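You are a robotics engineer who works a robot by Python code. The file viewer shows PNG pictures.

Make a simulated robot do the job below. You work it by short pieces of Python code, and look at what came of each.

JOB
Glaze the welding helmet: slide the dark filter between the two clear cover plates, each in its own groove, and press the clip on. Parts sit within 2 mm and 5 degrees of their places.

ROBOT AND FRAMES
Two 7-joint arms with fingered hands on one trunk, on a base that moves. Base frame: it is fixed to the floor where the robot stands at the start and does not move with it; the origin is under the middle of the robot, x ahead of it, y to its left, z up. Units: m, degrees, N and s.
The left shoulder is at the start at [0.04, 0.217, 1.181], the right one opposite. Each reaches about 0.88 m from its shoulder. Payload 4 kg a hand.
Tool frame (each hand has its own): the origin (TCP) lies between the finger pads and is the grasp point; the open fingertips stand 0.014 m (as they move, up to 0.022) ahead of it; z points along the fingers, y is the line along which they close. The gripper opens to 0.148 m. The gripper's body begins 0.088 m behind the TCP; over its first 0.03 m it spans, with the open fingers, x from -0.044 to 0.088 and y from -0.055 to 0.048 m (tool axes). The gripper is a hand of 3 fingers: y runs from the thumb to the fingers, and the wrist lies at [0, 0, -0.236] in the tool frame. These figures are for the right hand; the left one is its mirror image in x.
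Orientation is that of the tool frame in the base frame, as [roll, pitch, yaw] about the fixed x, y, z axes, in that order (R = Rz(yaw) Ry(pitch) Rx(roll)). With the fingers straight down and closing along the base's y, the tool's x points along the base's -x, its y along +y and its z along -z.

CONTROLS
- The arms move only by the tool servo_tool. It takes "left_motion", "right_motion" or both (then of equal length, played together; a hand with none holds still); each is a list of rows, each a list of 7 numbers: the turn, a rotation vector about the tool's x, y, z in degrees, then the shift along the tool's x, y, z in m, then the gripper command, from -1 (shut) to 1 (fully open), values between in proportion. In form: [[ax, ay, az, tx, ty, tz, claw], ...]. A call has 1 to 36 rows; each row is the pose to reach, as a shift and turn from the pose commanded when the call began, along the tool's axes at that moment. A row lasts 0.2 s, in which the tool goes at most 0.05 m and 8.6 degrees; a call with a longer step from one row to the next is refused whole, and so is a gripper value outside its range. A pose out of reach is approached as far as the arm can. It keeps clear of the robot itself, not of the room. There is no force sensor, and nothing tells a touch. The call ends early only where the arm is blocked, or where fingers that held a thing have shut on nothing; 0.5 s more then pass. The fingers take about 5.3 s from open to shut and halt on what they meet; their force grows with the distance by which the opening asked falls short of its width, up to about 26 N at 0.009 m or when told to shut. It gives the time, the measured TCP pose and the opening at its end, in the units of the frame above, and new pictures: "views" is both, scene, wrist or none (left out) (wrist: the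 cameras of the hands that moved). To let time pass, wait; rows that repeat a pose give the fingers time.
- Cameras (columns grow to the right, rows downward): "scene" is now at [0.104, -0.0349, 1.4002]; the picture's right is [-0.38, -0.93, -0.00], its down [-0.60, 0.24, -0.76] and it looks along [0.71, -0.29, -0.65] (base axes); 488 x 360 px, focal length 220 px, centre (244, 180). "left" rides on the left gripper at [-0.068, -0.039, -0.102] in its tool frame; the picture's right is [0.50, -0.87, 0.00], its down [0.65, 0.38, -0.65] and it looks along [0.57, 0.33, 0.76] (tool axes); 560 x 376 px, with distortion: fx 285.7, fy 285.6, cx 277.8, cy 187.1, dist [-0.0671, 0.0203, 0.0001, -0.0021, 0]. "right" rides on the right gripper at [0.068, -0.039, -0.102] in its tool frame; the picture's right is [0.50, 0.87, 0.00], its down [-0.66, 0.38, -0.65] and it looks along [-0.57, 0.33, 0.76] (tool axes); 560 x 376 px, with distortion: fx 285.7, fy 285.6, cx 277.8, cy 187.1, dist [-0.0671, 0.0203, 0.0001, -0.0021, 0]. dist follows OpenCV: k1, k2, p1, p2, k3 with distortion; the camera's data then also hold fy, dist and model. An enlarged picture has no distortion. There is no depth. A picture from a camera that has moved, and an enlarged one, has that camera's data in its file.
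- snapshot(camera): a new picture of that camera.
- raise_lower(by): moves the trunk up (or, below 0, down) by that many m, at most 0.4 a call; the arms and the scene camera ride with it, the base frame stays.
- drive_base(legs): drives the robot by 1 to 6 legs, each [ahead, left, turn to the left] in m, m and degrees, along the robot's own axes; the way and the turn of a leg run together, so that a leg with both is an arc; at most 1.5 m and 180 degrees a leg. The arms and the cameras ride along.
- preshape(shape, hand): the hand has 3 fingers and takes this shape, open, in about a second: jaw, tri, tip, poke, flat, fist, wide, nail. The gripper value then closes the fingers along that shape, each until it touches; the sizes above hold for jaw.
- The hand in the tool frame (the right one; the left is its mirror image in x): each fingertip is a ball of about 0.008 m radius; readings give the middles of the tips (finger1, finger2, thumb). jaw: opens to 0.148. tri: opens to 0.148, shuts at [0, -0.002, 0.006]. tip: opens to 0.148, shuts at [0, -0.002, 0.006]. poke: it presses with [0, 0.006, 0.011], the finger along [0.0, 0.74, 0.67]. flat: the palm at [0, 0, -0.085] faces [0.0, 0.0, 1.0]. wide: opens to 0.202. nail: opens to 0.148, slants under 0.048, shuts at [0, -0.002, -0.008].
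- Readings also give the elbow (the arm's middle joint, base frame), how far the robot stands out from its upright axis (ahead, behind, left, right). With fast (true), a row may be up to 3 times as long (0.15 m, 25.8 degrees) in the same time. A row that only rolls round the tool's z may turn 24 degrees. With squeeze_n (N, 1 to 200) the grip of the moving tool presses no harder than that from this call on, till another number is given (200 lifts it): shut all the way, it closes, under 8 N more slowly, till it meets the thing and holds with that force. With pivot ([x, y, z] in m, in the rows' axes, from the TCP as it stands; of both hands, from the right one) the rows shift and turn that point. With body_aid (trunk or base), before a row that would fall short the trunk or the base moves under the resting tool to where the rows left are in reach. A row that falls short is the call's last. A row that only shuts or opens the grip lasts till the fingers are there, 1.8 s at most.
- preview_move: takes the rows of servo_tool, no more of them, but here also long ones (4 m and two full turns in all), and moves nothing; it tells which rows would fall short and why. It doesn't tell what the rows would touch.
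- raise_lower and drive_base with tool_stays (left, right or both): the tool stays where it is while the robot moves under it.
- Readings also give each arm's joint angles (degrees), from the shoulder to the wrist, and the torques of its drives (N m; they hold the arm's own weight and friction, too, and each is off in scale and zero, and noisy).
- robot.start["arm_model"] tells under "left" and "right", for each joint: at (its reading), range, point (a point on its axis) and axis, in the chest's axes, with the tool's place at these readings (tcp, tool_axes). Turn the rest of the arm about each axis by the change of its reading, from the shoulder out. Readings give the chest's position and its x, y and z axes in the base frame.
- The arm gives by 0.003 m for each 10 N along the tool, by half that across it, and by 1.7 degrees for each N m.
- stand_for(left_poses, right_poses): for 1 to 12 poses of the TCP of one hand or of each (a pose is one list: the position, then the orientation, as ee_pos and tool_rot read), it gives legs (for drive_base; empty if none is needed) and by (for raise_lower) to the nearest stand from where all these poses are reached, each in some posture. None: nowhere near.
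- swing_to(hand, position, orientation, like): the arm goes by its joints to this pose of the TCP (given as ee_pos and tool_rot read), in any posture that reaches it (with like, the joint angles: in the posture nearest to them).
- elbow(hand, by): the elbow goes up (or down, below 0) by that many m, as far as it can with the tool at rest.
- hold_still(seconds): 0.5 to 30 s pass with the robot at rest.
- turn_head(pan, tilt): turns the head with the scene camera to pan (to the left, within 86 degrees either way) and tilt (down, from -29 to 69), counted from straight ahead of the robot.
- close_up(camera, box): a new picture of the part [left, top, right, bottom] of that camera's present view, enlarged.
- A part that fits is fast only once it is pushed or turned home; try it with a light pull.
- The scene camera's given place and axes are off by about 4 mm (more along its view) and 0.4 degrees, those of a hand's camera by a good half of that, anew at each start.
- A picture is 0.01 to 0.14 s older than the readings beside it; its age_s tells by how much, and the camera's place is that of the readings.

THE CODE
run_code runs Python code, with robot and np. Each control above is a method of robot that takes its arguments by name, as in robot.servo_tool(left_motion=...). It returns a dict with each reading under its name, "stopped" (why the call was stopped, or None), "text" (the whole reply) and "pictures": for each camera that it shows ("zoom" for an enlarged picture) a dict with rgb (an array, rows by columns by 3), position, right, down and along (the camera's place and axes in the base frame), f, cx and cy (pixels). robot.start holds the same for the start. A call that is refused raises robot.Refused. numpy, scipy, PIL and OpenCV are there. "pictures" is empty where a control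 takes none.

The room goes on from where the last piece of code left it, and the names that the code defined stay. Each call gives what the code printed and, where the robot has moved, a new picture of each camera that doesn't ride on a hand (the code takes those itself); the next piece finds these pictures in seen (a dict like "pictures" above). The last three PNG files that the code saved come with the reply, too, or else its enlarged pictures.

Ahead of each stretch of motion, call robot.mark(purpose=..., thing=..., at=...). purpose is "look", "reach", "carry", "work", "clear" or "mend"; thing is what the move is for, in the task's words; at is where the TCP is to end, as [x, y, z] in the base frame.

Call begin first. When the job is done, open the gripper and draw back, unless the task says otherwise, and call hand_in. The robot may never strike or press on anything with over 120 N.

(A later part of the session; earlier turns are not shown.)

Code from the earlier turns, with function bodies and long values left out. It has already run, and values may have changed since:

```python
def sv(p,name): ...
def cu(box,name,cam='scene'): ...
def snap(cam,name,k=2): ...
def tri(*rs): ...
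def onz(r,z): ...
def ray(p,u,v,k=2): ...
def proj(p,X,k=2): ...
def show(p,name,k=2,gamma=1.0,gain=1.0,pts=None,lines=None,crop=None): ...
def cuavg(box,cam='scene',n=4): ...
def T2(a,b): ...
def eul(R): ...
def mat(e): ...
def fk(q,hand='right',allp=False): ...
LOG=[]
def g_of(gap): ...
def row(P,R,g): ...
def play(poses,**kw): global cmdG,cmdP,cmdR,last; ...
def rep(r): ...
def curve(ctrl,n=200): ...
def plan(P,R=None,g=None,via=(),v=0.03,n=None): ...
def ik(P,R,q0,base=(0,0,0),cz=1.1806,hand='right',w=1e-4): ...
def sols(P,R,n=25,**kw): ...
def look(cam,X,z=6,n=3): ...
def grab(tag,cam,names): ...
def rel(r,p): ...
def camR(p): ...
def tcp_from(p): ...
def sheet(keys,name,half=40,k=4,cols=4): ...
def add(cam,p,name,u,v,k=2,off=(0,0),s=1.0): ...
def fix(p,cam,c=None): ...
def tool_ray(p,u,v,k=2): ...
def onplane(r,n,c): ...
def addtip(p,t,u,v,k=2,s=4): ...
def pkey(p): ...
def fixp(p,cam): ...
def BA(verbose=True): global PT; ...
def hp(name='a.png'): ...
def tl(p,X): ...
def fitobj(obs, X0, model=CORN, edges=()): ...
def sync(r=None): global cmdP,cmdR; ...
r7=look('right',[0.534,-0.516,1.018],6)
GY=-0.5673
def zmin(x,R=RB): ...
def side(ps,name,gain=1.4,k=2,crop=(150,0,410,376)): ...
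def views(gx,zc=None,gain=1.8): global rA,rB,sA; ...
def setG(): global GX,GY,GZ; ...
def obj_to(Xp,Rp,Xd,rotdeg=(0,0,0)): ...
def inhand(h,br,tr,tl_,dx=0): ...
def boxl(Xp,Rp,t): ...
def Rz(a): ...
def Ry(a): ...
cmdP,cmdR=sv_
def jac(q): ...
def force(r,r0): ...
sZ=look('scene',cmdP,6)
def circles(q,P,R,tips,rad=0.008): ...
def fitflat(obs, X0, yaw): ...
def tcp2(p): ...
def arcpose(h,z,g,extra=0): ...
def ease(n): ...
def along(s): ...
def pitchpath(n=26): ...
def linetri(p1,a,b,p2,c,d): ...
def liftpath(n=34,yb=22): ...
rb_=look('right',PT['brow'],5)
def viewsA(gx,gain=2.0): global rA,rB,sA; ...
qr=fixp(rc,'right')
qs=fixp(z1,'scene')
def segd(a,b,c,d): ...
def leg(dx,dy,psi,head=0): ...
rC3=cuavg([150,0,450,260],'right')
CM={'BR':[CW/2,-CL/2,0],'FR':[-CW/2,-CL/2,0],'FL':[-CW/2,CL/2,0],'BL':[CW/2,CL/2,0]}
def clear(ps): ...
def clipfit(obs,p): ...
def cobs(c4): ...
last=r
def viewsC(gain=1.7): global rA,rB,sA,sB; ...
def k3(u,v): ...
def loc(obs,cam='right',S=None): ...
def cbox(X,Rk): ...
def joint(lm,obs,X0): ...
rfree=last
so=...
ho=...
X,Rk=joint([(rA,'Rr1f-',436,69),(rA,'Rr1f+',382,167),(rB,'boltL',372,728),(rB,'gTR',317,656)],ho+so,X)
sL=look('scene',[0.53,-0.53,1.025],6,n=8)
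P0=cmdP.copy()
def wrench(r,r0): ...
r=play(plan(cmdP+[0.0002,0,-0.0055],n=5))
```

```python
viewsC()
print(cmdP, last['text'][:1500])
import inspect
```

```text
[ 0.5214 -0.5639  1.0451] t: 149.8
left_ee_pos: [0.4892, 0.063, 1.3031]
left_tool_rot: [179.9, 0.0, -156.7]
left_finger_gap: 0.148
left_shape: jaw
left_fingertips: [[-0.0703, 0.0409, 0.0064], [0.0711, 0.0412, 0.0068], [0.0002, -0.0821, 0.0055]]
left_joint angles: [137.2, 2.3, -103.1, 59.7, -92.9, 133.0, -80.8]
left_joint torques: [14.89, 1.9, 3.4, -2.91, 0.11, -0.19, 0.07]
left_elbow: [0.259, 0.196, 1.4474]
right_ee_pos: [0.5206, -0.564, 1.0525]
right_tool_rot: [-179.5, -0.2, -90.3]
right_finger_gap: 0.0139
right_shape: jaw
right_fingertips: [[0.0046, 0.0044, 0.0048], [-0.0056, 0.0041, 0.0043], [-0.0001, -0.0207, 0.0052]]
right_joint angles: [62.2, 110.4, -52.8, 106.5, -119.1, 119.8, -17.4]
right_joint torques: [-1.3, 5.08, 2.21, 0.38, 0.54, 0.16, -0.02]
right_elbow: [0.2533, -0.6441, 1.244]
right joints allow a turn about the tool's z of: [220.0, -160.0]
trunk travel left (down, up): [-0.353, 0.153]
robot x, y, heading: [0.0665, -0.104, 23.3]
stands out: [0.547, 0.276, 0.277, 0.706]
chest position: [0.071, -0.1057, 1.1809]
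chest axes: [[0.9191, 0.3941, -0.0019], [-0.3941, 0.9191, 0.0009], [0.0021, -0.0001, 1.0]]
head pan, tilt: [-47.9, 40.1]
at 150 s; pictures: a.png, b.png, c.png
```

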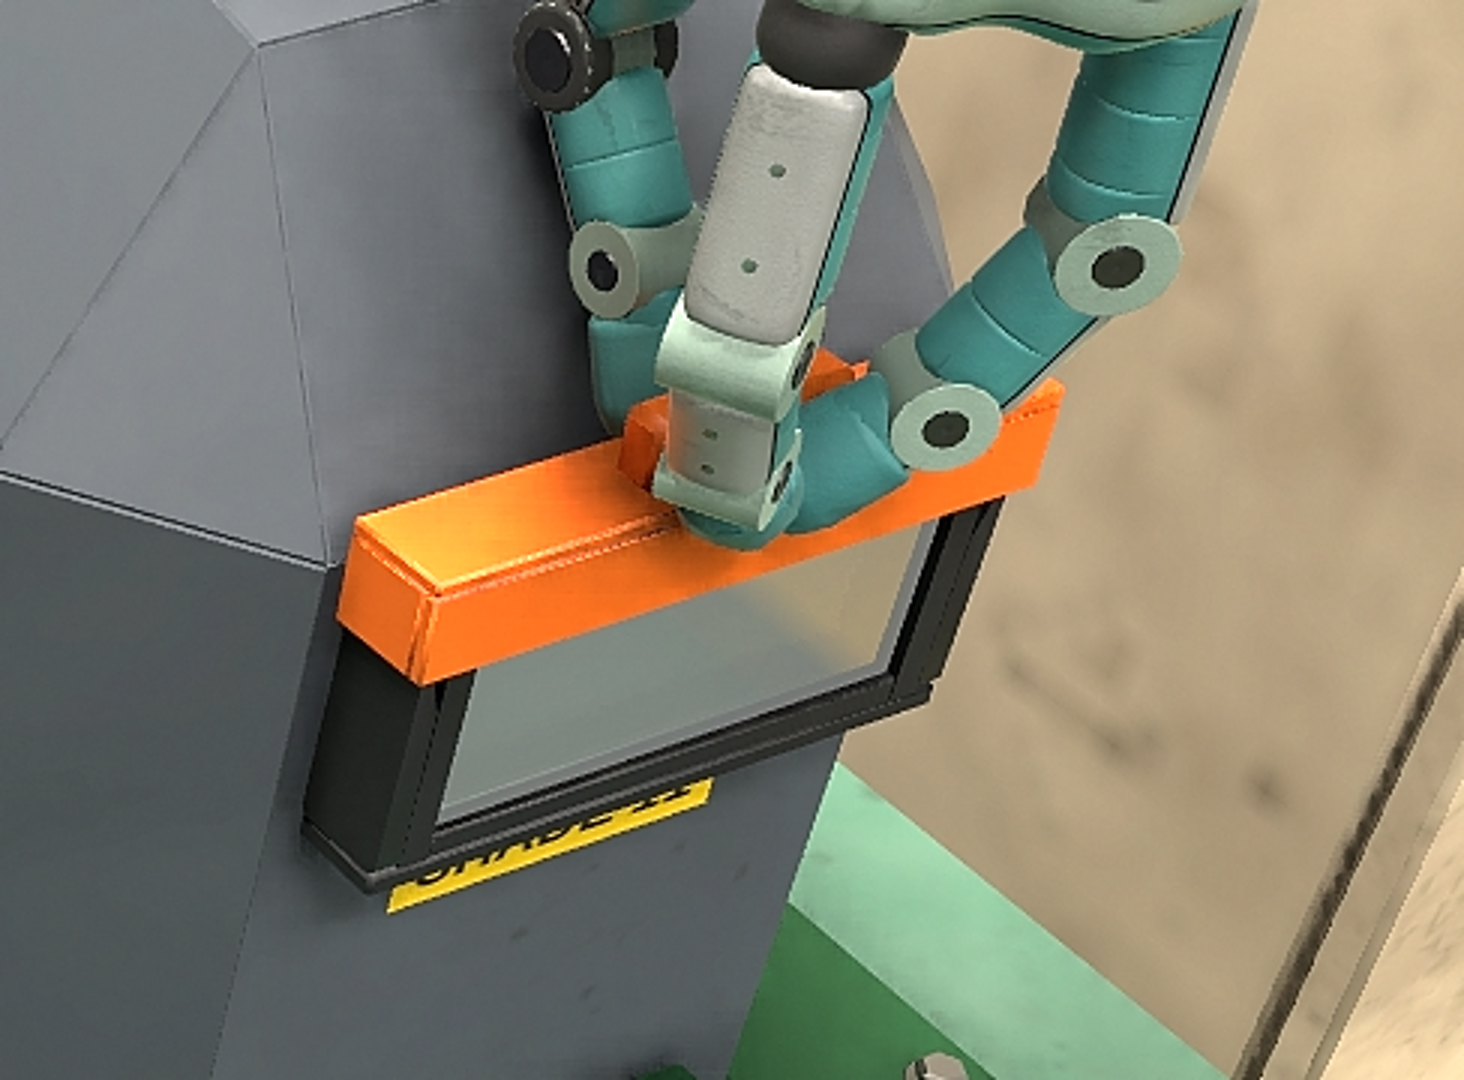

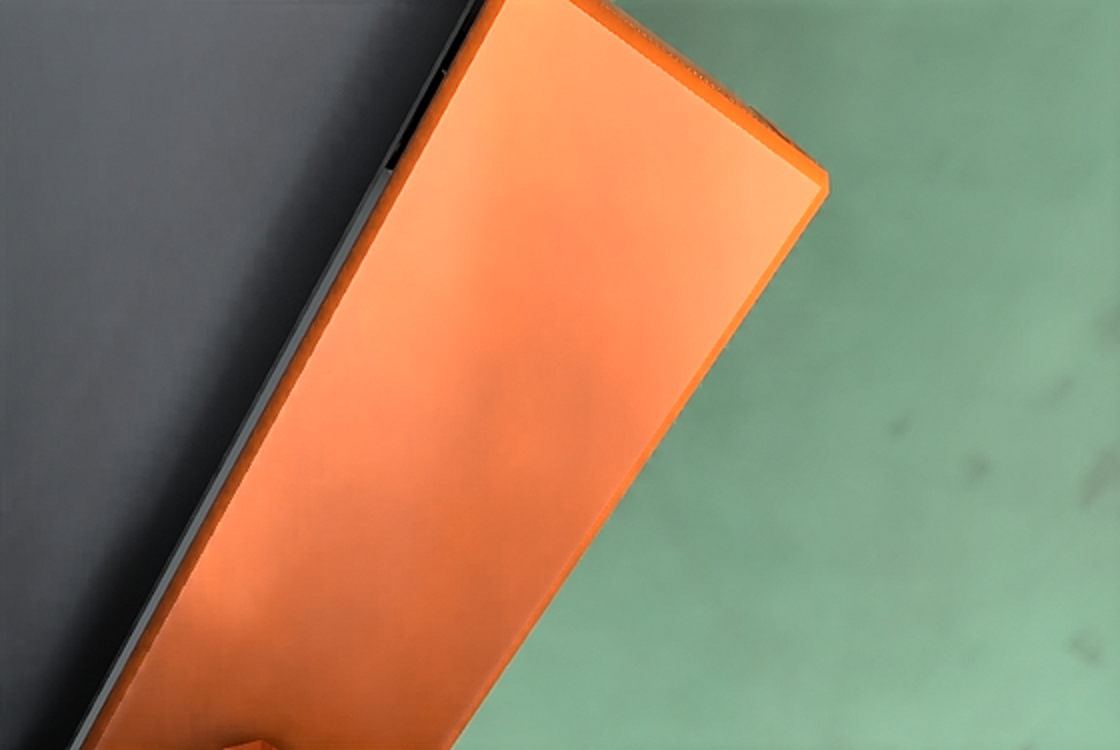

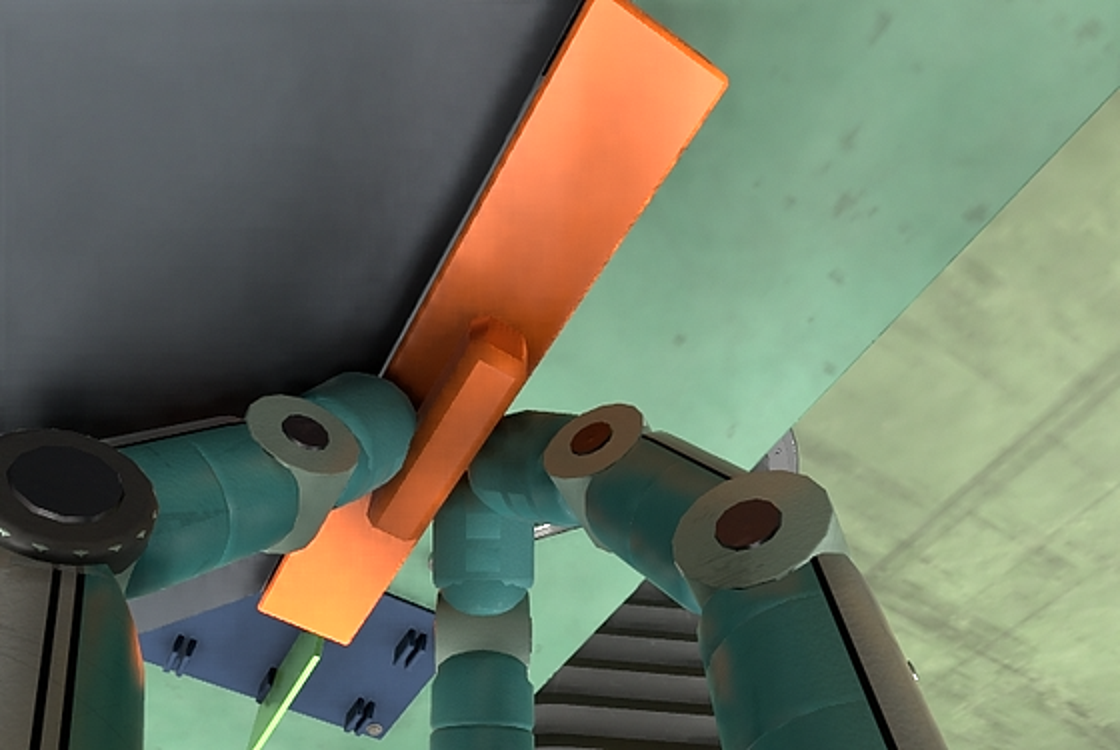

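```python
pics={k:v for k,v in globals().items() if isinstance(v,dict) and 'rgb' in v}
for k,v in pics.items(): print(k,np.round(v['position'],3),round(v['f']),np.round(v['along'],2))
print(PT); print(CM)
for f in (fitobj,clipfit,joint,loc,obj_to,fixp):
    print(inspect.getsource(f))
sX=look('scene',[0.53,GY,1.03],6,n=10)
show(sX,'a.png',k=10,gain=2.2,gamma=0.7,crop=(900,1600,1900,2600))
show(sX,'b.png',k=10,gain=2.2,gamma=0.7,crop=(2800,1100,3800,2100))
```

```text
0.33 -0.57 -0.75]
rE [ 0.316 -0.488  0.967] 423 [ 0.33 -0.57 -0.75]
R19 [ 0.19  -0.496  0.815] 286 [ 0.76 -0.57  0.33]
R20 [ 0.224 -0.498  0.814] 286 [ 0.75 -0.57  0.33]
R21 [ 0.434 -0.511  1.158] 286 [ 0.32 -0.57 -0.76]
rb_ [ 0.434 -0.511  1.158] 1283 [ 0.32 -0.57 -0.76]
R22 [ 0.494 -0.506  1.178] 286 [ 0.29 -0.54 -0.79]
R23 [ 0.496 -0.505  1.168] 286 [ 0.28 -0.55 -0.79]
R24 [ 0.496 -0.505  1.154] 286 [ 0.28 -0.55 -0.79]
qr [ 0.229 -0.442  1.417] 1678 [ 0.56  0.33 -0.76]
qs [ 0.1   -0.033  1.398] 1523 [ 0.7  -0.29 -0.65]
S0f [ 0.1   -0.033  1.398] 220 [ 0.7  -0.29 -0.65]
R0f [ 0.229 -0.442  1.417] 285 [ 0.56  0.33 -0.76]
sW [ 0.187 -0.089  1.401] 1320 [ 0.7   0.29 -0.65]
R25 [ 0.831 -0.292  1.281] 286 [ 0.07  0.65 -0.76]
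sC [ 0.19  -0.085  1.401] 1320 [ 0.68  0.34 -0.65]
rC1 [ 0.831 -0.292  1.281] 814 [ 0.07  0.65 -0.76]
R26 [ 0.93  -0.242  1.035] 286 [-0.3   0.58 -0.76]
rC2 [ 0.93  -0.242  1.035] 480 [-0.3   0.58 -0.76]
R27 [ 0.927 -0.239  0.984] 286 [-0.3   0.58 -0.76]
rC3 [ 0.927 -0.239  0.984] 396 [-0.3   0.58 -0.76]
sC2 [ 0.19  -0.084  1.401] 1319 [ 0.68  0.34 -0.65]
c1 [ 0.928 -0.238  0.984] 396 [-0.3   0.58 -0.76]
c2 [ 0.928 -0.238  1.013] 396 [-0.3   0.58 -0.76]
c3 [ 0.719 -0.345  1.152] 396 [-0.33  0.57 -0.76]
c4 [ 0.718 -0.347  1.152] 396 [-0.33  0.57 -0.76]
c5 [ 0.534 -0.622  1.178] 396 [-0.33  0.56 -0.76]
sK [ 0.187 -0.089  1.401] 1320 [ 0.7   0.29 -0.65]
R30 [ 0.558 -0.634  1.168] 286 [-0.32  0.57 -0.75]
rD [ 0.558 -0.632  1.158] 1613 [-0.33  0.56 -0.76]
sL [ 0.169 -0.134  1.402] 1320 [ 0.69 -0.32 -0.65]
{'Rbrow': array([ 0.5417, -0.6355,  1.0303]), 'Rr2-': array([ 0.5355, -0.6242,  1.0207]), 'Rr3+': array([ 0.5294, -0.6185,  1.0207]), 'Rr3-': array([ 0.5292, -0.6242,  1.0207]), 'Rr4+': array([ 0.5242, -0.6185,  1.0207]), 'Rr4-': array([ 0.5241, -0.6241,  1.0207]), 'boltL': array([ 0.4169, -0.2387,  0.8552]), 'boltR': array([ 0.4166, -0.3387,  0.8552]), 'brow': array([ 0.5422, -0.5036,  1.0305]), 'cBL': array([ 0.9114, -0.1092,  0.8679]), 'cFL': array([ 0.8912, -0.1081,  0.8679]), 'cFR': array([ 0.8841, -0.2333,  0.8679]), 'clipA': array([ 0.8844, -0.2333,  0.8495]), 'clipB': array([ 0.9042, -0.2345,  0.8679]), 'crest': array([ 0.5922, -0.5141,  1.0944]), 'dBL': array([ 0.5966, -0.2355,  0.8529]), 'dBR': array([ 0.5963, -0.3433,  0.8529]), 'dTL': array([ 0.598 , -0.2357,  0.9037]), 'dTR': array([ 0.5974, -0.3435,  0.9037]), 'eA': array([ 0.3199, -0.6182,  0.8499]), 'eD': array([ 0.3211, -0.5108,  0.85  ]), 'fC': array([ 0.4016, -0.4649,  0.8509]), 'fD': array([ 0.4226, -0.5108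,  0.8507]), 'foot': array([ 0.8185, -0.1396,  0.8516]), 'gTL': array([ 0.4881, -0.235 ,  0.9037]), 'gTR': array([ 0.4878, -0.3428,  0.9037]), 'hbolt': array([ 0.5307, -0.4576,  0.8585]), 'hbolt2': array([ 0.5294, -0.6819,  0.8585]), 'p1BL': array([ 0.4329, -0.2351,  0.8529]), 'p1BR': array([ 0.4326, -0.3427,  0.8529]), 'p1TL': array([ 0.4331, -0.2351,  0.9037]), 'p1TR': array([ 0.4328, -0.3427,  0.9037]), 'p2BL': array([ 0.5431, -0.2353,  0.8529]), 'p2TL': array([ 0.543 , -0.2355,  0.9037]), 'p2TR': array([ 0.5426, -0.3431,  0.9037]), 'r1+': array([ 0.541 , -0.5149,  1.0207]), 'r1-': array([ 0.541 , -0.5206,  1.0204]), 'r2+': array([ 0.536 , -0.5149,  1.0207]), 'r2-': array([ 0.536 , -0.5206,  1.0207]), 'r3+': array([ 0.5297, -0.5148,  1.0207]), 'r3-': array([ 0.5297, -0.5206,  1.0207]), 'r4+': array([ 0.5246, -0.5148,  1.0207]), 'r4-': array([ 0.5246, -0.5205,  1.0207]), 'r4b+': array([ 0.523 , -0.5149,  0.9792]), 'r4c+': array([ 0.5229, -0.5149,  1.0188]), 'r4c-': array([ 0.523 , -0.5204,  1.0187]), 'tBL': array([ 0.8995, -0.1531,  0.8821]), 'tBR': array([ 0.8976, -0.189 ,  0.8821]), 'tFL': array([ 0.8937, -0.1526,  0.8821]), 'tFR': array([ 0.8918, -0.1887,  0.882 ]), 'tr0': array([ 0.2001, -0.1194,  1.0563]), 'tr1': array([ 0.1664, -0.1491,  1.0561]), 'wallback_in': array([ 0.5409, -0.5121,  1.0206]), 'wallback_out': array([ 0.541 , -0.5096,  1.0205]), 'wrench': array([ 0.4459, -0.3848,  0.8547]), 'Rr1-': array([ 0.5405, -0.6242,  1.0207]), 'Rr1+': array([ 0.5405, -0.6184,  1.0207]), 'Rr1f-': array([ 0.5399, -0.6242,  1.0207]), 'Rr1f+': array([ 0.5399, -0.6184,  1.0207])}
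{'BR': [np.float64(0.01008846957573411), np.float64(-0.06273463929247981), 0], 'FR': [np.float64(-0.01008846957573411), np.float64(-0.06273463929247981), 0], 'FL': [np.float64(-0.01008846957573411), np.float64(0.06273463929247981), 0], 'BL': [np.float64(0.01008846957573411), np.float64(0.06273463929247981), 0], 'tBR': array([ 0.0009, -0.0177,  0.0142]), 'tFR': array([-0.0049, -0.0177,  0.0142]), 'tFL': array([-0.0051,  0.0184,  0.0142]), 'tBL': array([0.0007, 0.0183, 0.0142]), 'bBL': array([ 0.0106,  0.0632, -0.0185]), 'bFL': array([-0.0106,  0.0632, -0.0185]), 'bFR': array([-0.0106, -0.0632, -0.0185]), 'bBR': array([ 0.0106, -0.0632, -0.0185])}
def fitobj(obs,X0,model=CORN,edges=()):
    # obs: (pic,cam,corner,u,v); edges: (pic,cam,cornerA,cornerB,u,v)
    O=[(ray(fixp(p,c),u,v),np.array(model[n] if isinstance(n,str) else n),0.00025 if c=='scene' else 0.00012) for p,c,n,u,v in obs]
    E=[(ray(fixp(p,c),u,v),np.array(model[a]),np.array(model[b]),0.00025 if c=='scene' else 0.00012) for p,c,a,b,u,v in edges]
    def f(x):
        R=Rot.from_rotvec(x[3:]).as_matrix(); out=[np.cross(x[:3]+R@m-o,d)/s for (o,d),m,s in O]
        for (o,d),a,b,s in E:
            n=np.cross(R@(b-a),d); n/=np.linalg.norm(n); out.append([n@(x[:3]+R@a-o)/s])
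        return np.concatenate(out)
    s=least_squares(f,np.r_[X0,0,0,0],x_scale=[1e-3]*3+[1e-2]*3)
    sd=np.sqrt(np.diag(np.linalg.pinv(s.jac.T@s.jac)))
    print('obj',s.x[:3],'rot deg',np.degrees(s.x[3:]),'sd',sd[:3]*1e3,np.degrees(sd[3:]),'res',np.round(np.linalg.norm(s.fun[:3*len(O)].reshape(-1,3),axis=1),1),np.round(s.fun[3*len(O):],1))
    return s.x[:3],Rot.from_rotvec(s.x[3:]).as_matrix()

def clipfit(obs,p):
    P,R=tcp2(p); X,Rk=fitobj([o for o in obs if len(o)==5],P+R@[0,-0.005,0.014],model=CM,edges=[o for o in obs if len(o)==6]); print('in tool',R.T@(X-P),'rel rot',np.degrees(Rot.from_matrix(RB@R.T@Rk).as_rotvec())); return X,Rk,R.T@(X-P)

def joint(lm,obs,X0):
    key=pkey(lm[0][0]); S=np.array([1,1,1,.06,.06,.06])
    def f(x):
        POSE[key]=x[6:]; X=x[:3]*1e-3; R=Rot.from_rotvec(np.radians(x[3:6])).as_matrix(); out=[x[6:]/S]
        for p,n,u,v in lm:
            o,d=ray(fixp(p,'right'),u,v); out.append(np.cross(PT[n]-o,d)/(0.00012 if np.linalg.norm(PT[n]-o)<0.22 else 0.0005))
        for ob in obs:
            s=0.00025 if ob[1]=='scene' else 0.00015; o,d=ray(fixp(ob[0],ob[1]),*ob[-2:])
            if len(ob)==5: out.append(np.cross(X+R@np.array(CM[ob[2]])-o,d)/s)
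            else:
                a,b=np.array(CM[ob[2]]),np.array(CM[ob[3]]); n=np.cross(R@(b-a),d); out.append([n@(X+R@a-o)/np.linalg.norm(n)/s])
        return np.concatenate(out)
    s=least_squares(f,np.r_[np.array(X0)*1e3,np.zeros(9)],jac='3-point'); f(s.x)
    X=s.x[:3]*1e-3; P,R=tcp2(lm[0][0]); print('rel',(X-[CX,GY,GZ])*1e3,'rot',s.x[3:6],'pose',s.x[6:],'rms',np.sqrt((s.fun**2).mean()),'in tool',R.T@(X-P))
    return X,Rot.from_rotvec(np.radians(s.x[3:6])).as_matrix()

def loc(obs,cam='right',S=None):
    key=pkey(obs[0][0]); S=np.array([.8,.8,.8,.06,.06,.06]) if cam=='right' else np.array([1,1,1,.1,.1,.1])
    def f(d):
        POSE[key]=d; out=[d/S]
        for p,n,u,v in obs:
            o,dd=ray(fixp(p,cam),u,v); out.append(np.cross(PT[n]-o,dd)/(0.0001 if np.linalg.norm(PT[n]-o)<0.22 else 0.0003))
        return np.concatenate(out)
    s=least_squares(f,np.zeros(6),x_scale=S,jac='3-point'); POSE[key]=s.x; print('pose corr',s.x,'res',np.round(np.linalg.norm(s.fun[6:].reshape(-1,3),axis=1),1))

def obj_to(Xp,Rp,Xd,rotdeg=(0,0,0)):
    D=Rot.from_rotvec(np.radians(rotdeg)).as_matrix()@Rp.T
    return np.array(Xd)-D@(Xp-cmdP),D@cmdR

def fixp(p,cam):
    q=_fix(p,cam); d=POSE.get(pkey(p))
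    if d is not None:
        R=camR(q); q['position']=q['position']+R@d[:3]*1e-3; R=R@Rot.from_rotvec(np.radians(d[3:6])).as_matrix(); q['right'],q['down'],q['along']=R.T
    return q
at 150 s; pictures: a.png, b.png
```

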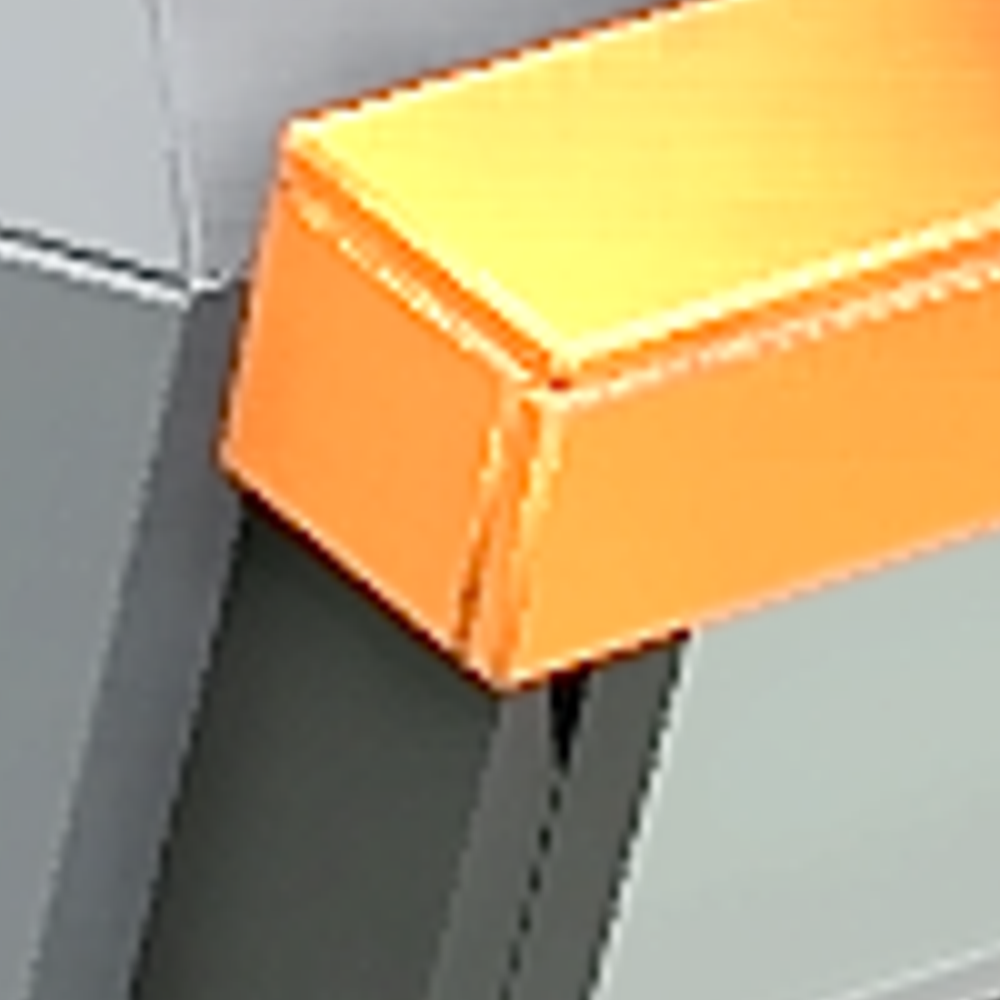

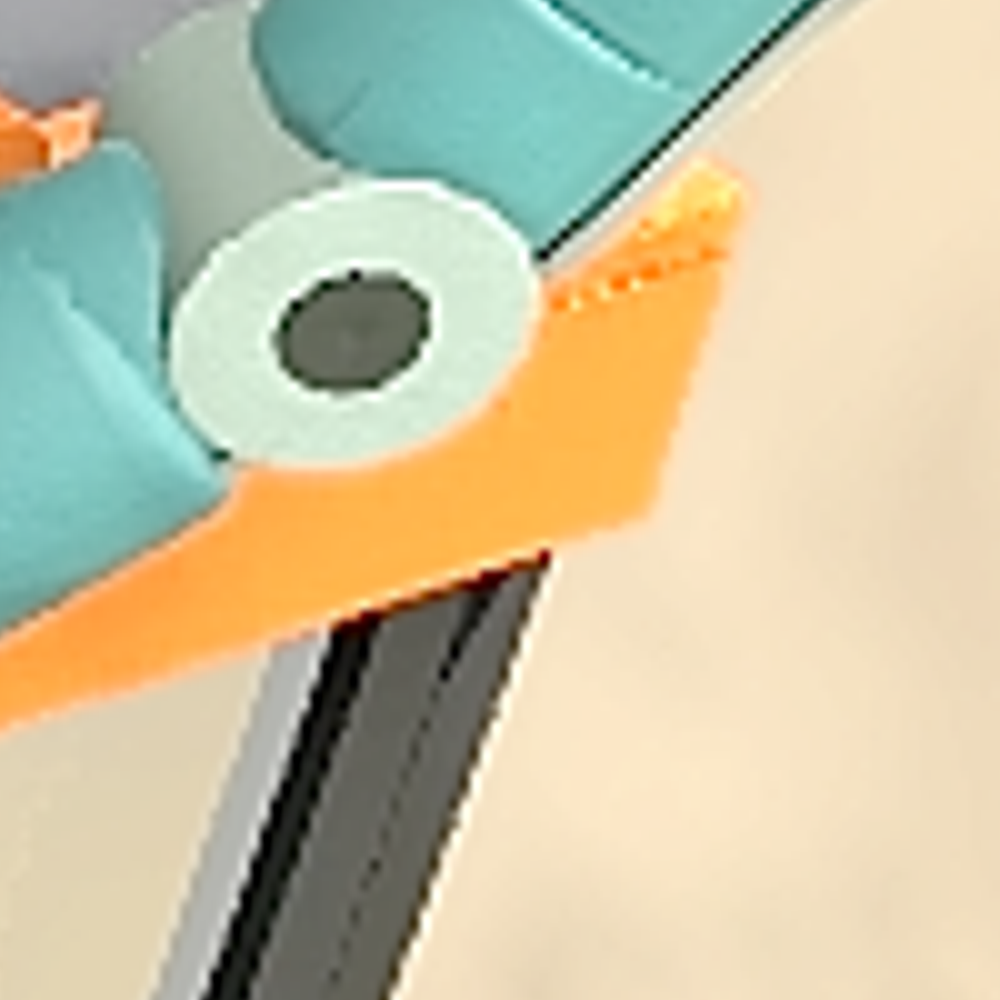

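```python
print([ (k,tuple(np.round(v['position'],2)),round(v['f'])) for k,v in pics.items() if v['f']>600].__repr__().replace('np.float64',''))
show(sL,'a.png',k=3,gain=1.9); show(qr,'b.png',k=2,gain=1.2); show(qs,'c.png',k=3,gain=1.2)
```

```text
[('z1', ((0.1), (-0.03), (1.4)), 1523), ('z2', ((0.1), (-0.03), (1.4)), 1932), ('z3', ((0.1), (-0.03), (1.4)), 1760), ('sr', ((0.1), (-0.03), (1.4)), 1100), ('rr', ((0.23), (-0.44), (1.41)), 918), ('sh', ((0.1), (-0.03), (1.4)), 1760), ('rh', ((0.23), (-0.44), (1.41)), 1625), ('rc', ((0.23), (-0.44), (1.41)), 1680), ('sH', ((0.1), (-0.03), (1.4)), 720), ('rH', ((0.23), (-0.44), (1.41)), 691), ('q', ((0.83), (-0.29), (1.28)), 813), ('Rt', ((0.23), (-0.44), (1.41)), 624), ('r1', ((0.46), (-0.39), (1.18)), 786), ('r1b', ((0.46), (-0.39), (1.18)), 888), ('s2', ((0.11), (-0.03), (1.4)), 660), ('r2', ((0.47), (-0.36), (1.04)), 922), ('r2b', ((0.47), (-0.36), (1.04)), 964), ('r2c', ((0.47), (-0.36), (1.04)), 912), ('s3', ((0.11), (-0.03), (1.4)), 1100), ('s4', ((0.11), (-0.03), (1.4)), 1319), ('r4', ((0.47), (-0.35), (1.08)), 1077), ('r4b', ((0.47), (-0.35), (1.08)), 841), ('s5', ((0.11), (-0.04), (1.4)), 1320), ('r5', ((0.56), (-0.62), (1.2)), 1334), ('s6', ((0.11), (-0.04), (1.4)), 880), ('s7', ((0.11), (-0.04), (1.4)), 1320), ('r6', ((0.56), (-0.62), (1.2)), 1216), ('r7', ((0.56), (-0.62), (1.2)), 1682), ('r8', ((0.56), (-0.62), (1.2)), 1604), ('r9', ((0.22), (-0.5), (0.81)), 1334), ('r10', ((0.22), (-0.5), (0.81)), 1400), ('sA', ((0.17), (-0.13), (1.4)), 1320), ('rA', ((0.56), (-0.63), (1.16)), 941), ('sP', ((0.11), (-0.04), (1.4)), 1319), ('sE', ((0.11), (-0.04), (1.4)), 1319), ('sZ', ((0.1), (-0.03), (1.4)), 1320), ('rb_', ((0.43), (-0.51), (1.16)), 1283), ('qr', ((0.23), (-0.44), (1.42)), 1678), ('qs', ((0.1), (-0.03), (1.4)),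 1523), ('sW', ((0.19), (-0.09), (1.4)), 1320), ('sC', ((0.19), (-0.08), (1.4)), 1320), ('rC1', ((0.83), (-0.29), (1.28)), 814), ('sC2', ((0.19), (-0.08), (1.4)), 1319), ('sK', ((0.19), (-0.09), (1.4)), 1320), ('rD', ((0.56), (-0.63), (1.16)), 1613), ('sL', ((0.17), (-0.13), (1.4)), 1320)]
at 150 s; pictures: a.png, b.png, c.png
```

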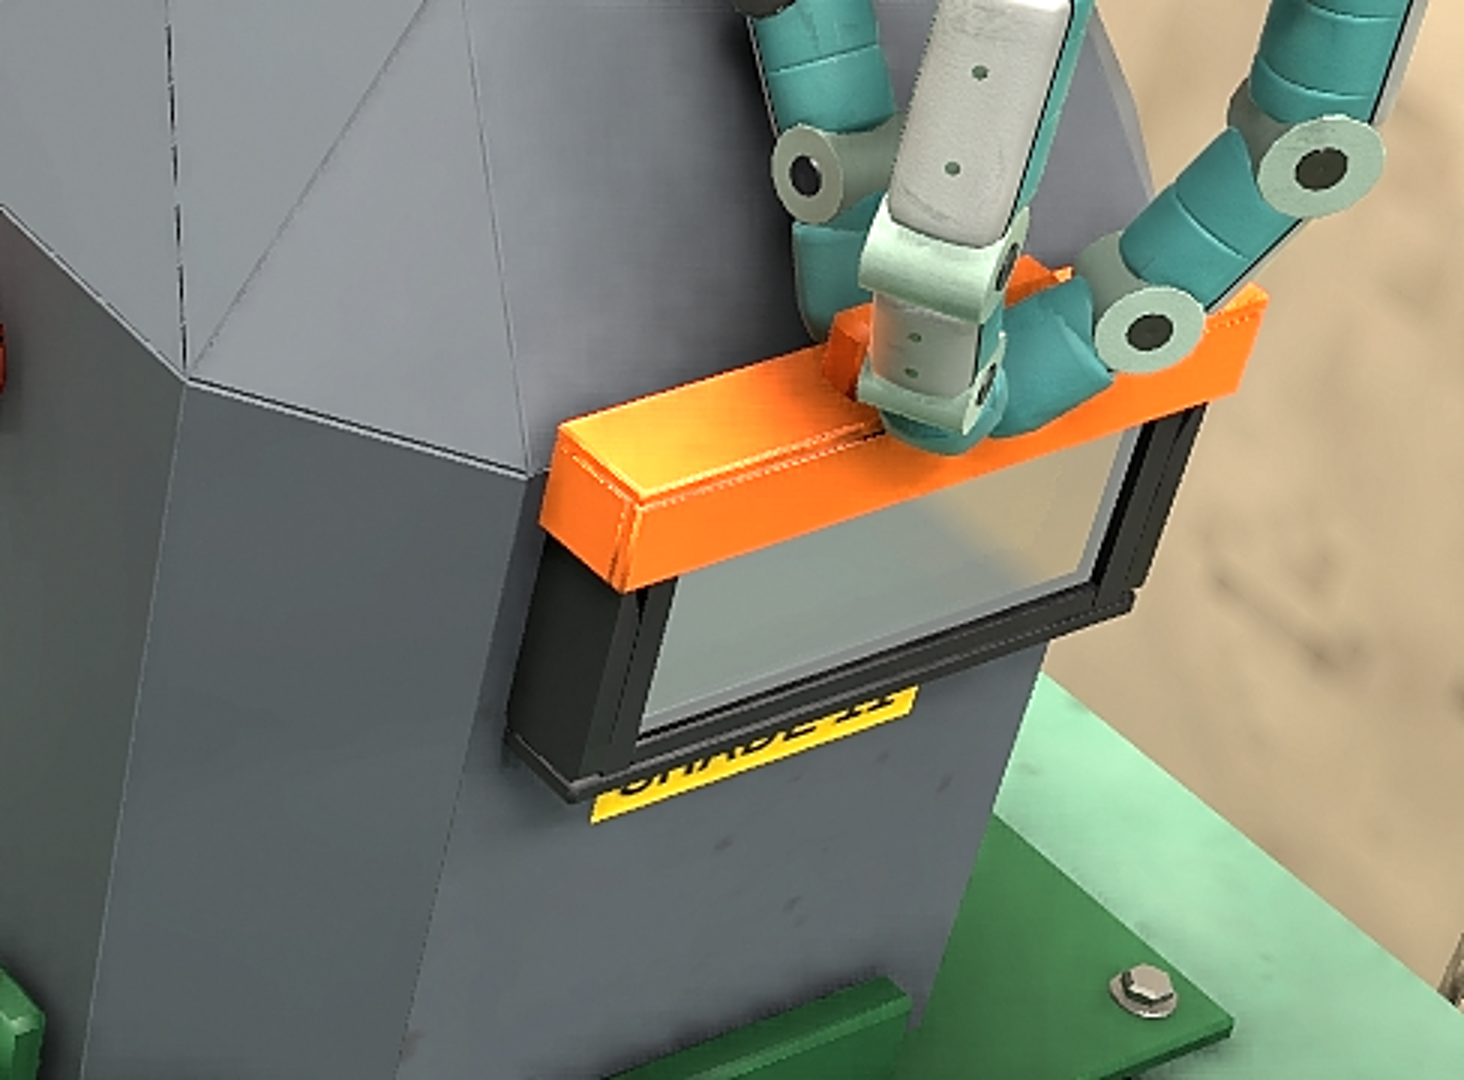

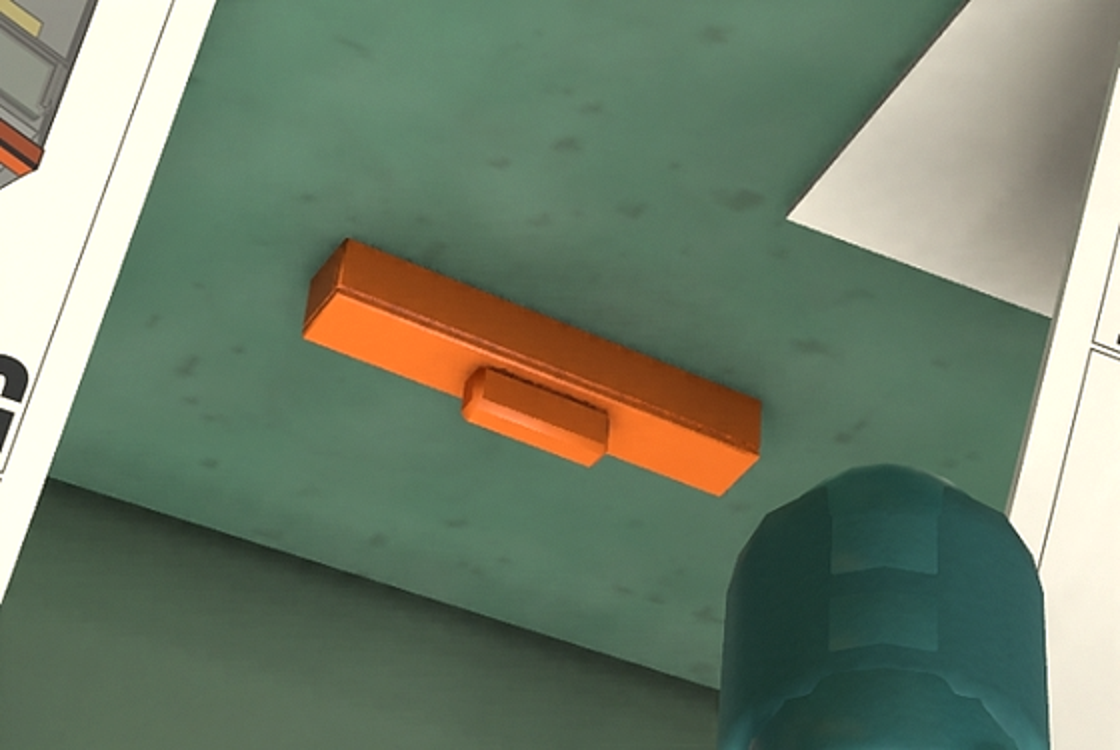

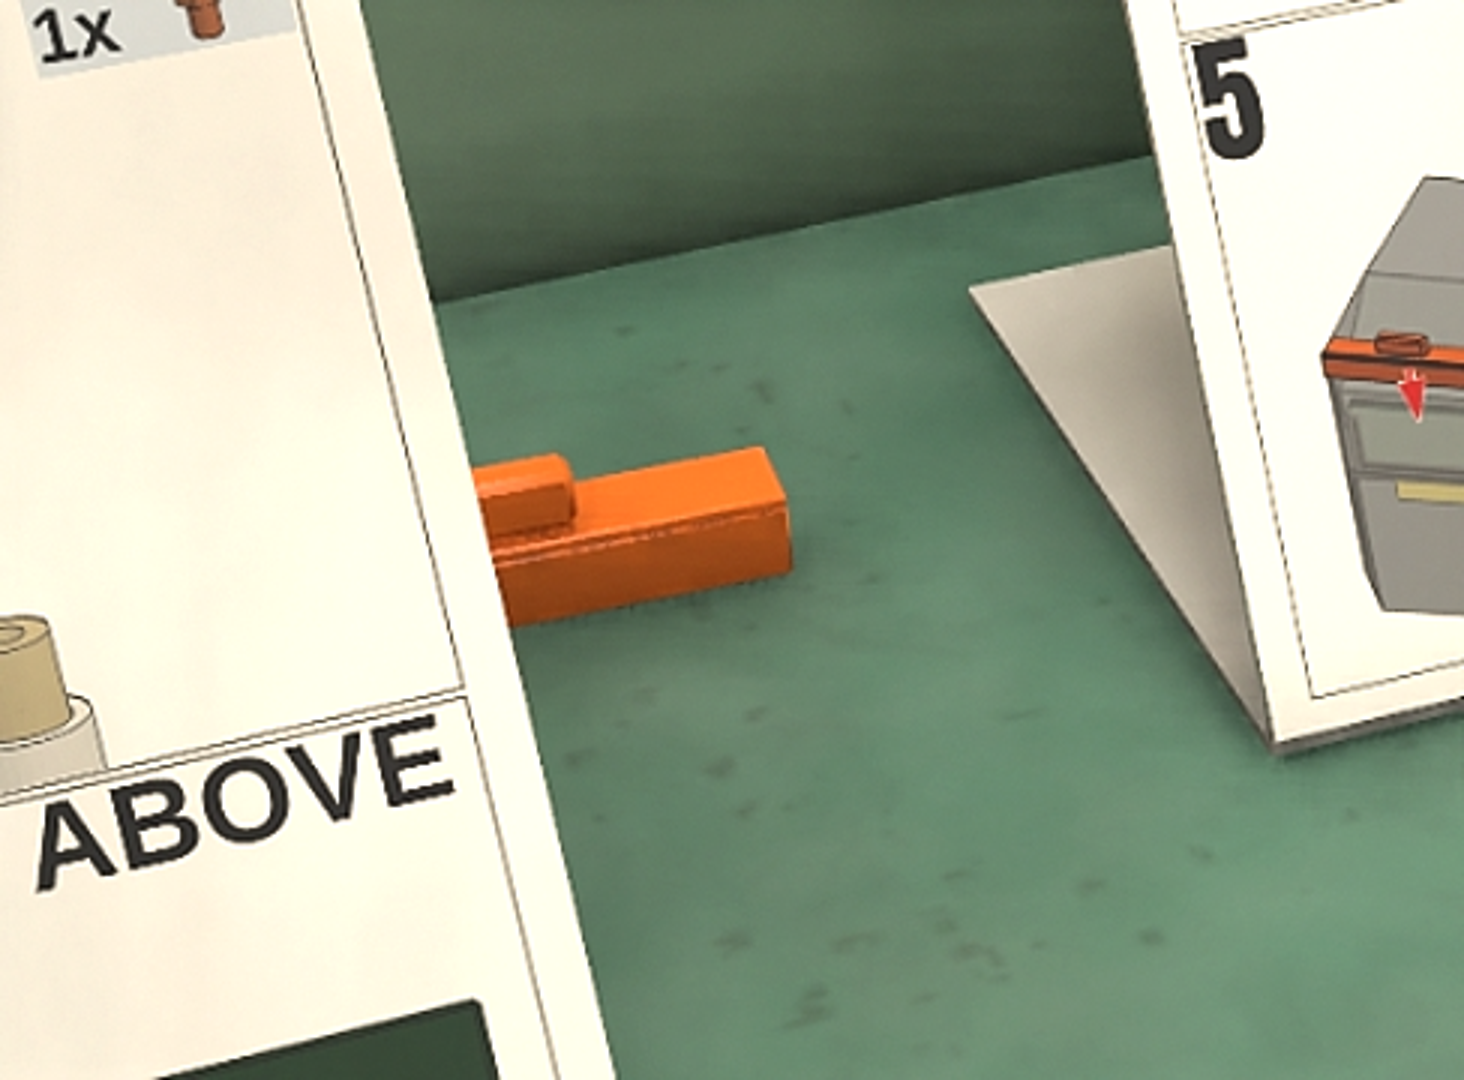

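```python
show(sZ,'a.png',k=3,gain=2.2,gamma=0.8); show(rb_,'b.png',k=2,gain=2.2,gamma=0.8); show(r7,'c.png',k=2,gain=2.2,gamma=0.8)
```

```text
at 150 s; pictures: a.png, b.png, c.png
```

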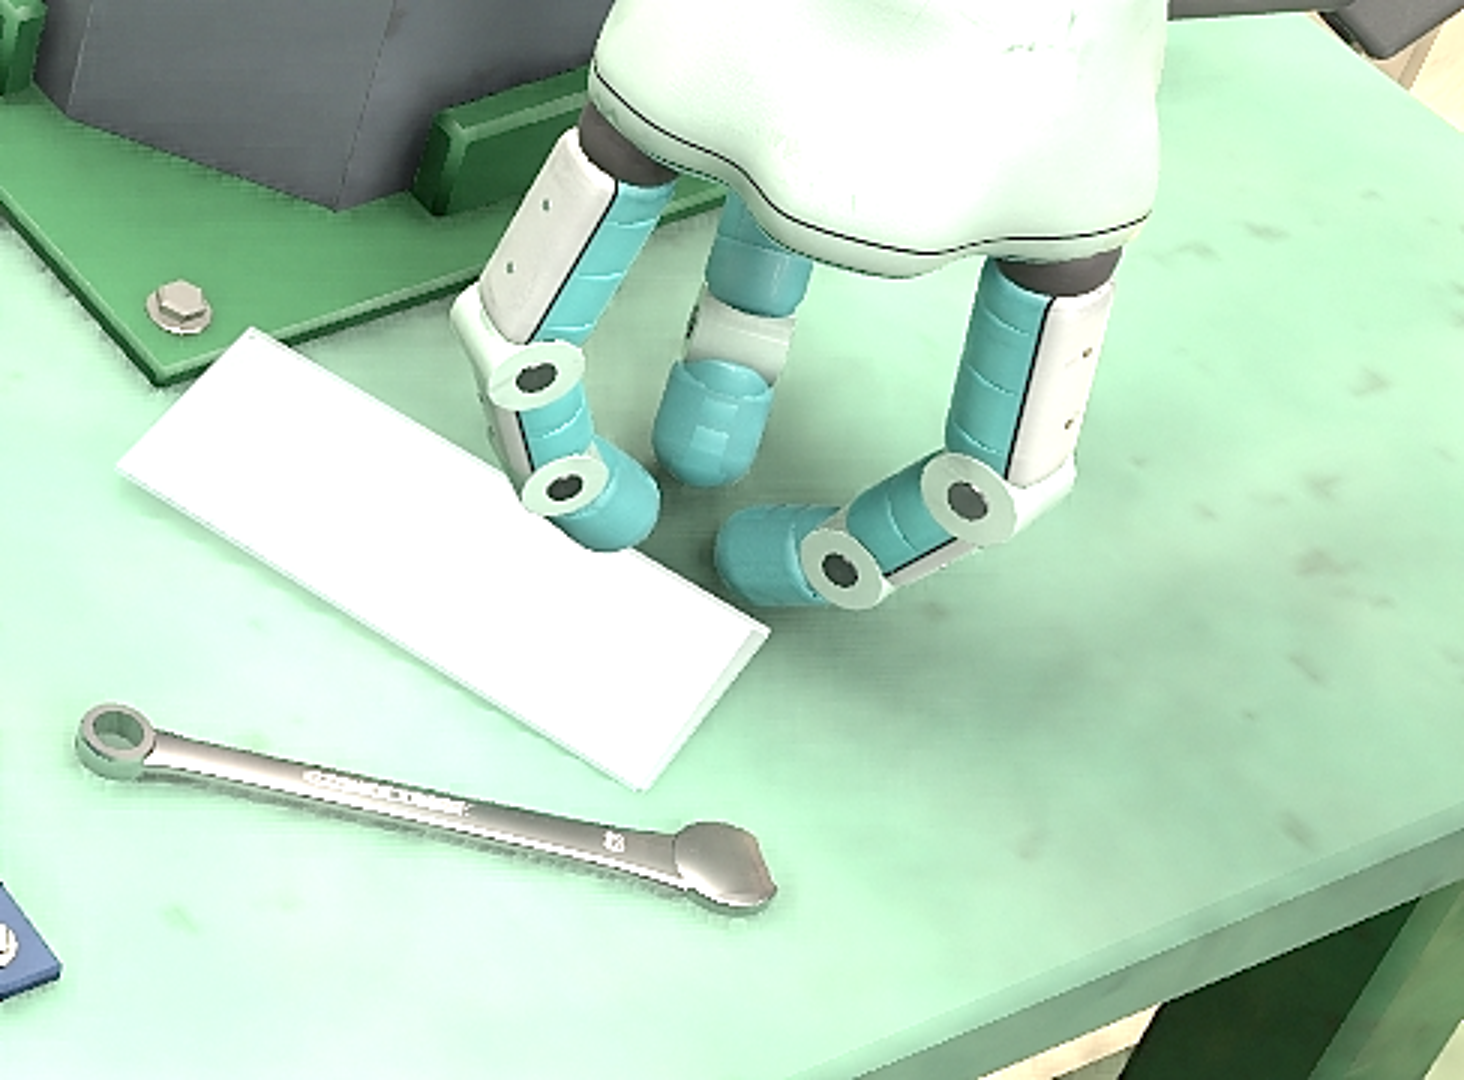

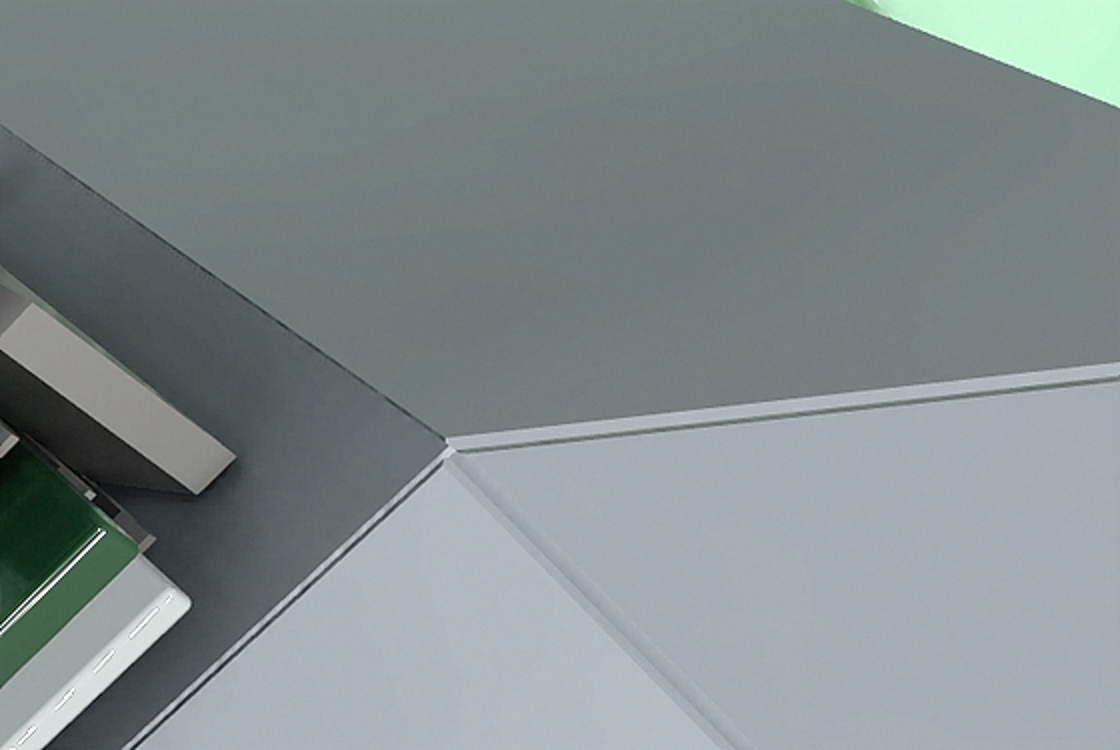

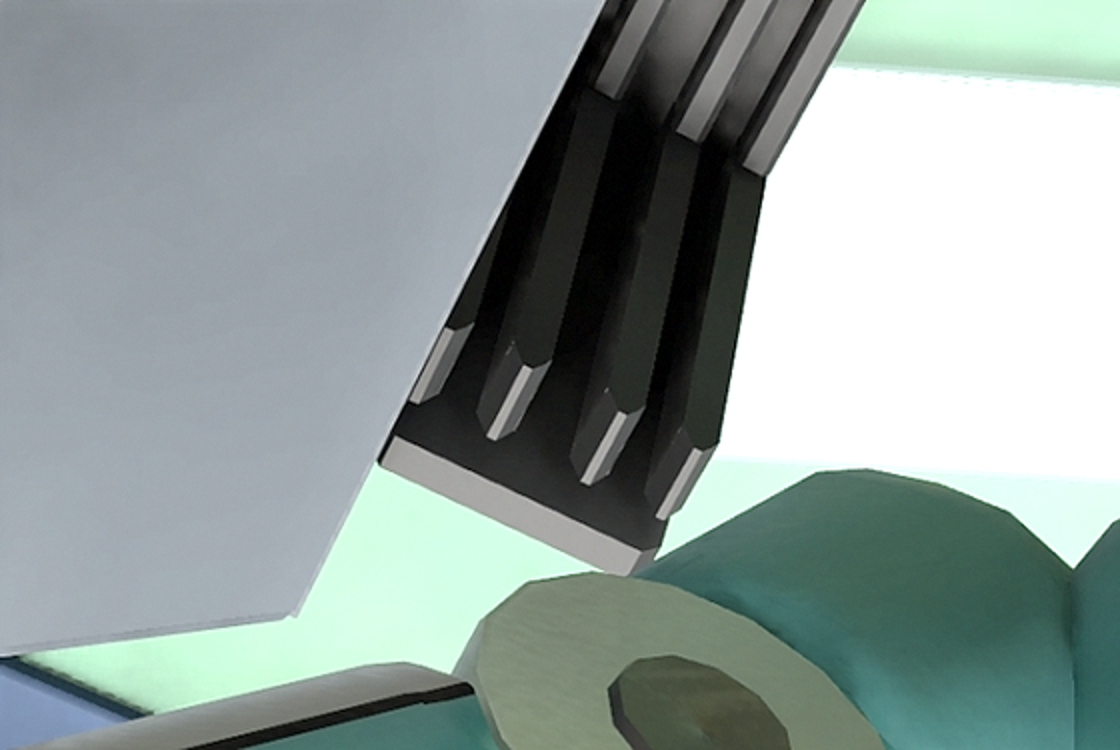

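```python
loc([(sA,'brow',*k3(329,567)),(sA,'crest',*k3(258,45)),(sA,'r4b+',*k3(399,866))],'scene')
def jt(us,vs,ur,vr):
    o1,d1=ray(fixp(sA,'scene'),*k3(us,vs)); o2,d2=ray(fixp(rB,'right'),ur,vr)
    t=np.linalg.solve(np.array([d1[[0,2]],-d2[[0,2]]]).T,(o2-o1)[[0,2]])
    A=o1+t[0]*d1;B=o2+t[1]*d2
    n=np.array([-0.788,0,0.616]); print(A,B,'dist to slope mm',1e3*n@(A-PT['brow']),'range',t)
jt(602,270,305,432); jt(548,58,66,478)
for c,R,r in LOG[-8:]:
    print(c,r['right_ee_pos'],r['right_tool_rot'],np.round(wrench(r,rfree),2),np.round(force(r,rfree)[0],1),r['right_fingertips'])
```

```text
pose corr [-0.2214 -0.1773  0.2854  0.0037 -0.0158 -0.051 ] res [0.9 0.7 0.9]
[ 0.5508 -0.5551  1.066 ] [ 0.5508 -0.5712  1.066 ] dist to slope mm 15.068634279364085 range [0.664  0.1118]
[ 0.5717 -0.5545  1.093 ] [ 0.5717 -0.5727  1.093 ] dist to slope mm 15.240376913781258 range [0.663  0.0909]
[ 0.8927 -0.1697  0.9111] [0.8933, -0.1691, 0.9105] [179.8, -0.2, -93.1] [-20.93   3.01 -23.77  -0.46  -6.07  -0.04] [ -0.5  -1.4 -21.3] [[0.0054, 0.0037, 0.0069], [-0.0061, 0.0036, 0.0063], [-0.0007, -0.0201, 0.0054]]
[ 0.68 -0.28  1.05] [0.6796, -0.2797, 1.0505] [179.8, -0.2, -90.2] [-37.35 -12.32 -22.49   3.07  -9.26  -0.  ] [-17.8 -11.   -3.8] [[0.0054, 0.0037, 0.0069], [-0.0056, 0.0028, 0.0056], [-0.0007, -0.0201, 0.0054]]
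[ 0.497 -0.555  1.075] [0.4947, -0.5541, 1.0763] [179.9, 0.0, -90.0] [-23.02  16.63 -14.15  -4.19  -7.42  -0.09] [ 0.8 -0.1 -1.7] [[0.0054, 0.0037, 0.0069], [-0.0056, 0.0028, 0.0056], [-0.0007, -0.0201, 0.0054]]
[ 0.5208 -0.5646  1.0662] [0.5198, -0.5658, 1.0663] [-179.8, 0.2, -90.0] [ 6.01 -1.35  2.81  0.14  1.77  0.06] [ 0.2 -0.2 -0.7] [[0.0046, 0.0044, 0.0048], [-0.005, 0.0041, 0.0064], [-0.0001, -0.0207, 0.0052]]
[ 0.5223 -0.5639  1.0551] [0.5219, -0.5655, 1.0569] [-180.0, -0.3, -89.9] [0. 0. 0. 0. 0. 0.] [0. 0. 0.] [[0.0046, 0.0044, 0.0048], [-0.005, 0.0041, 0.0064], [-0.0001, -0.0207, 0.0052]]
[ 0.5224 -0.5639  1.0486] [0.5209, -0.5647, 1.054] [-179.7, -0.3, -90.1] [ 2.8  -0.05 14.88 -0.18  1.05  0.03] [-0.5 -0.3 12.8] [[0.0046, 0.0044, 0.0048], [-0.0056, 0.0041, 0.0043], [-0.0001, -0.0207, 0.0052]]
[ 0.5212 -0.5639  1.0506] [0.5206, -0.5645, 1.0541] [-179.7, -0.3, -90.1] [ 7.04 -3.4  10.84  0.11  1.81  0.02] [ 1.  -2.4  7.5] [[0.0046, 0.0044, 0.0048], [-0.0056, 0.0041, 0.0043], [-0.0001, -0.0207, 0.0052]]
[ 0.5214 -0.5639  1.0451] [0.5206, -0.564, 1.0525] [-179.5, -0.2, -90.3] [ 6.59 -1.2  23.85 -0.32  1.85 -0.01] [ 0.6 -1.8 20.4] [[0.0046, 0.0044, 0.0048], [-0.0056, 0.0041, 0.0043], [-0.0001, -0.0207, 0.0052]]
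at 150 s; pictures: none, as the robot has not moved
```

```python
sPrev=sA
P=np.array([0.5214,-0.5642,1.0410])
robot.mark(purpose='work',thing='clip',at=[0.5206,-0.5645,1.047])
r=play(plan(P,n=4),squeeze_n=22)
print(np.round(wrench(r,rfree),2),np.round(force(r,rfree)[0],1),r['right_fingertips'])
viewsC()
```

```text
t 150.9 stopped None pos [0.5197, -0.5647, 1.053] rot [-179.3, -0.2, -90.3] gap 0.014
  err mm [-1.7 -0.5 12. ] tips [[0.0046, 0.0044, 0.0048], [-0.0056, 0.0041, 0.0043], [-0.0001, -0.0207, 0.0052]]
  q [62.4, 110.5, -53.3, 106.4, -118.9, 119.3, -17.2] tau [-3.8, 3.34, -1.39, 0.46, 0.39, -0.1, -0.02] elbow [0.2495, -0.6442, 1.2465] chest [0.0684, -0.1046, 1.1813]
[ 6.8   0.87 36.66 -0.62  2.19 -0.02] [-0.1 -0.6 32.5] [[0.0046, 0.0044, 0.0048], [-0.0056, 0.0041, 0.0043], [-0.0001, -0.0207, 0.0052]]
at 151 s; pictures: scene, a.png, b.png, c.png
```

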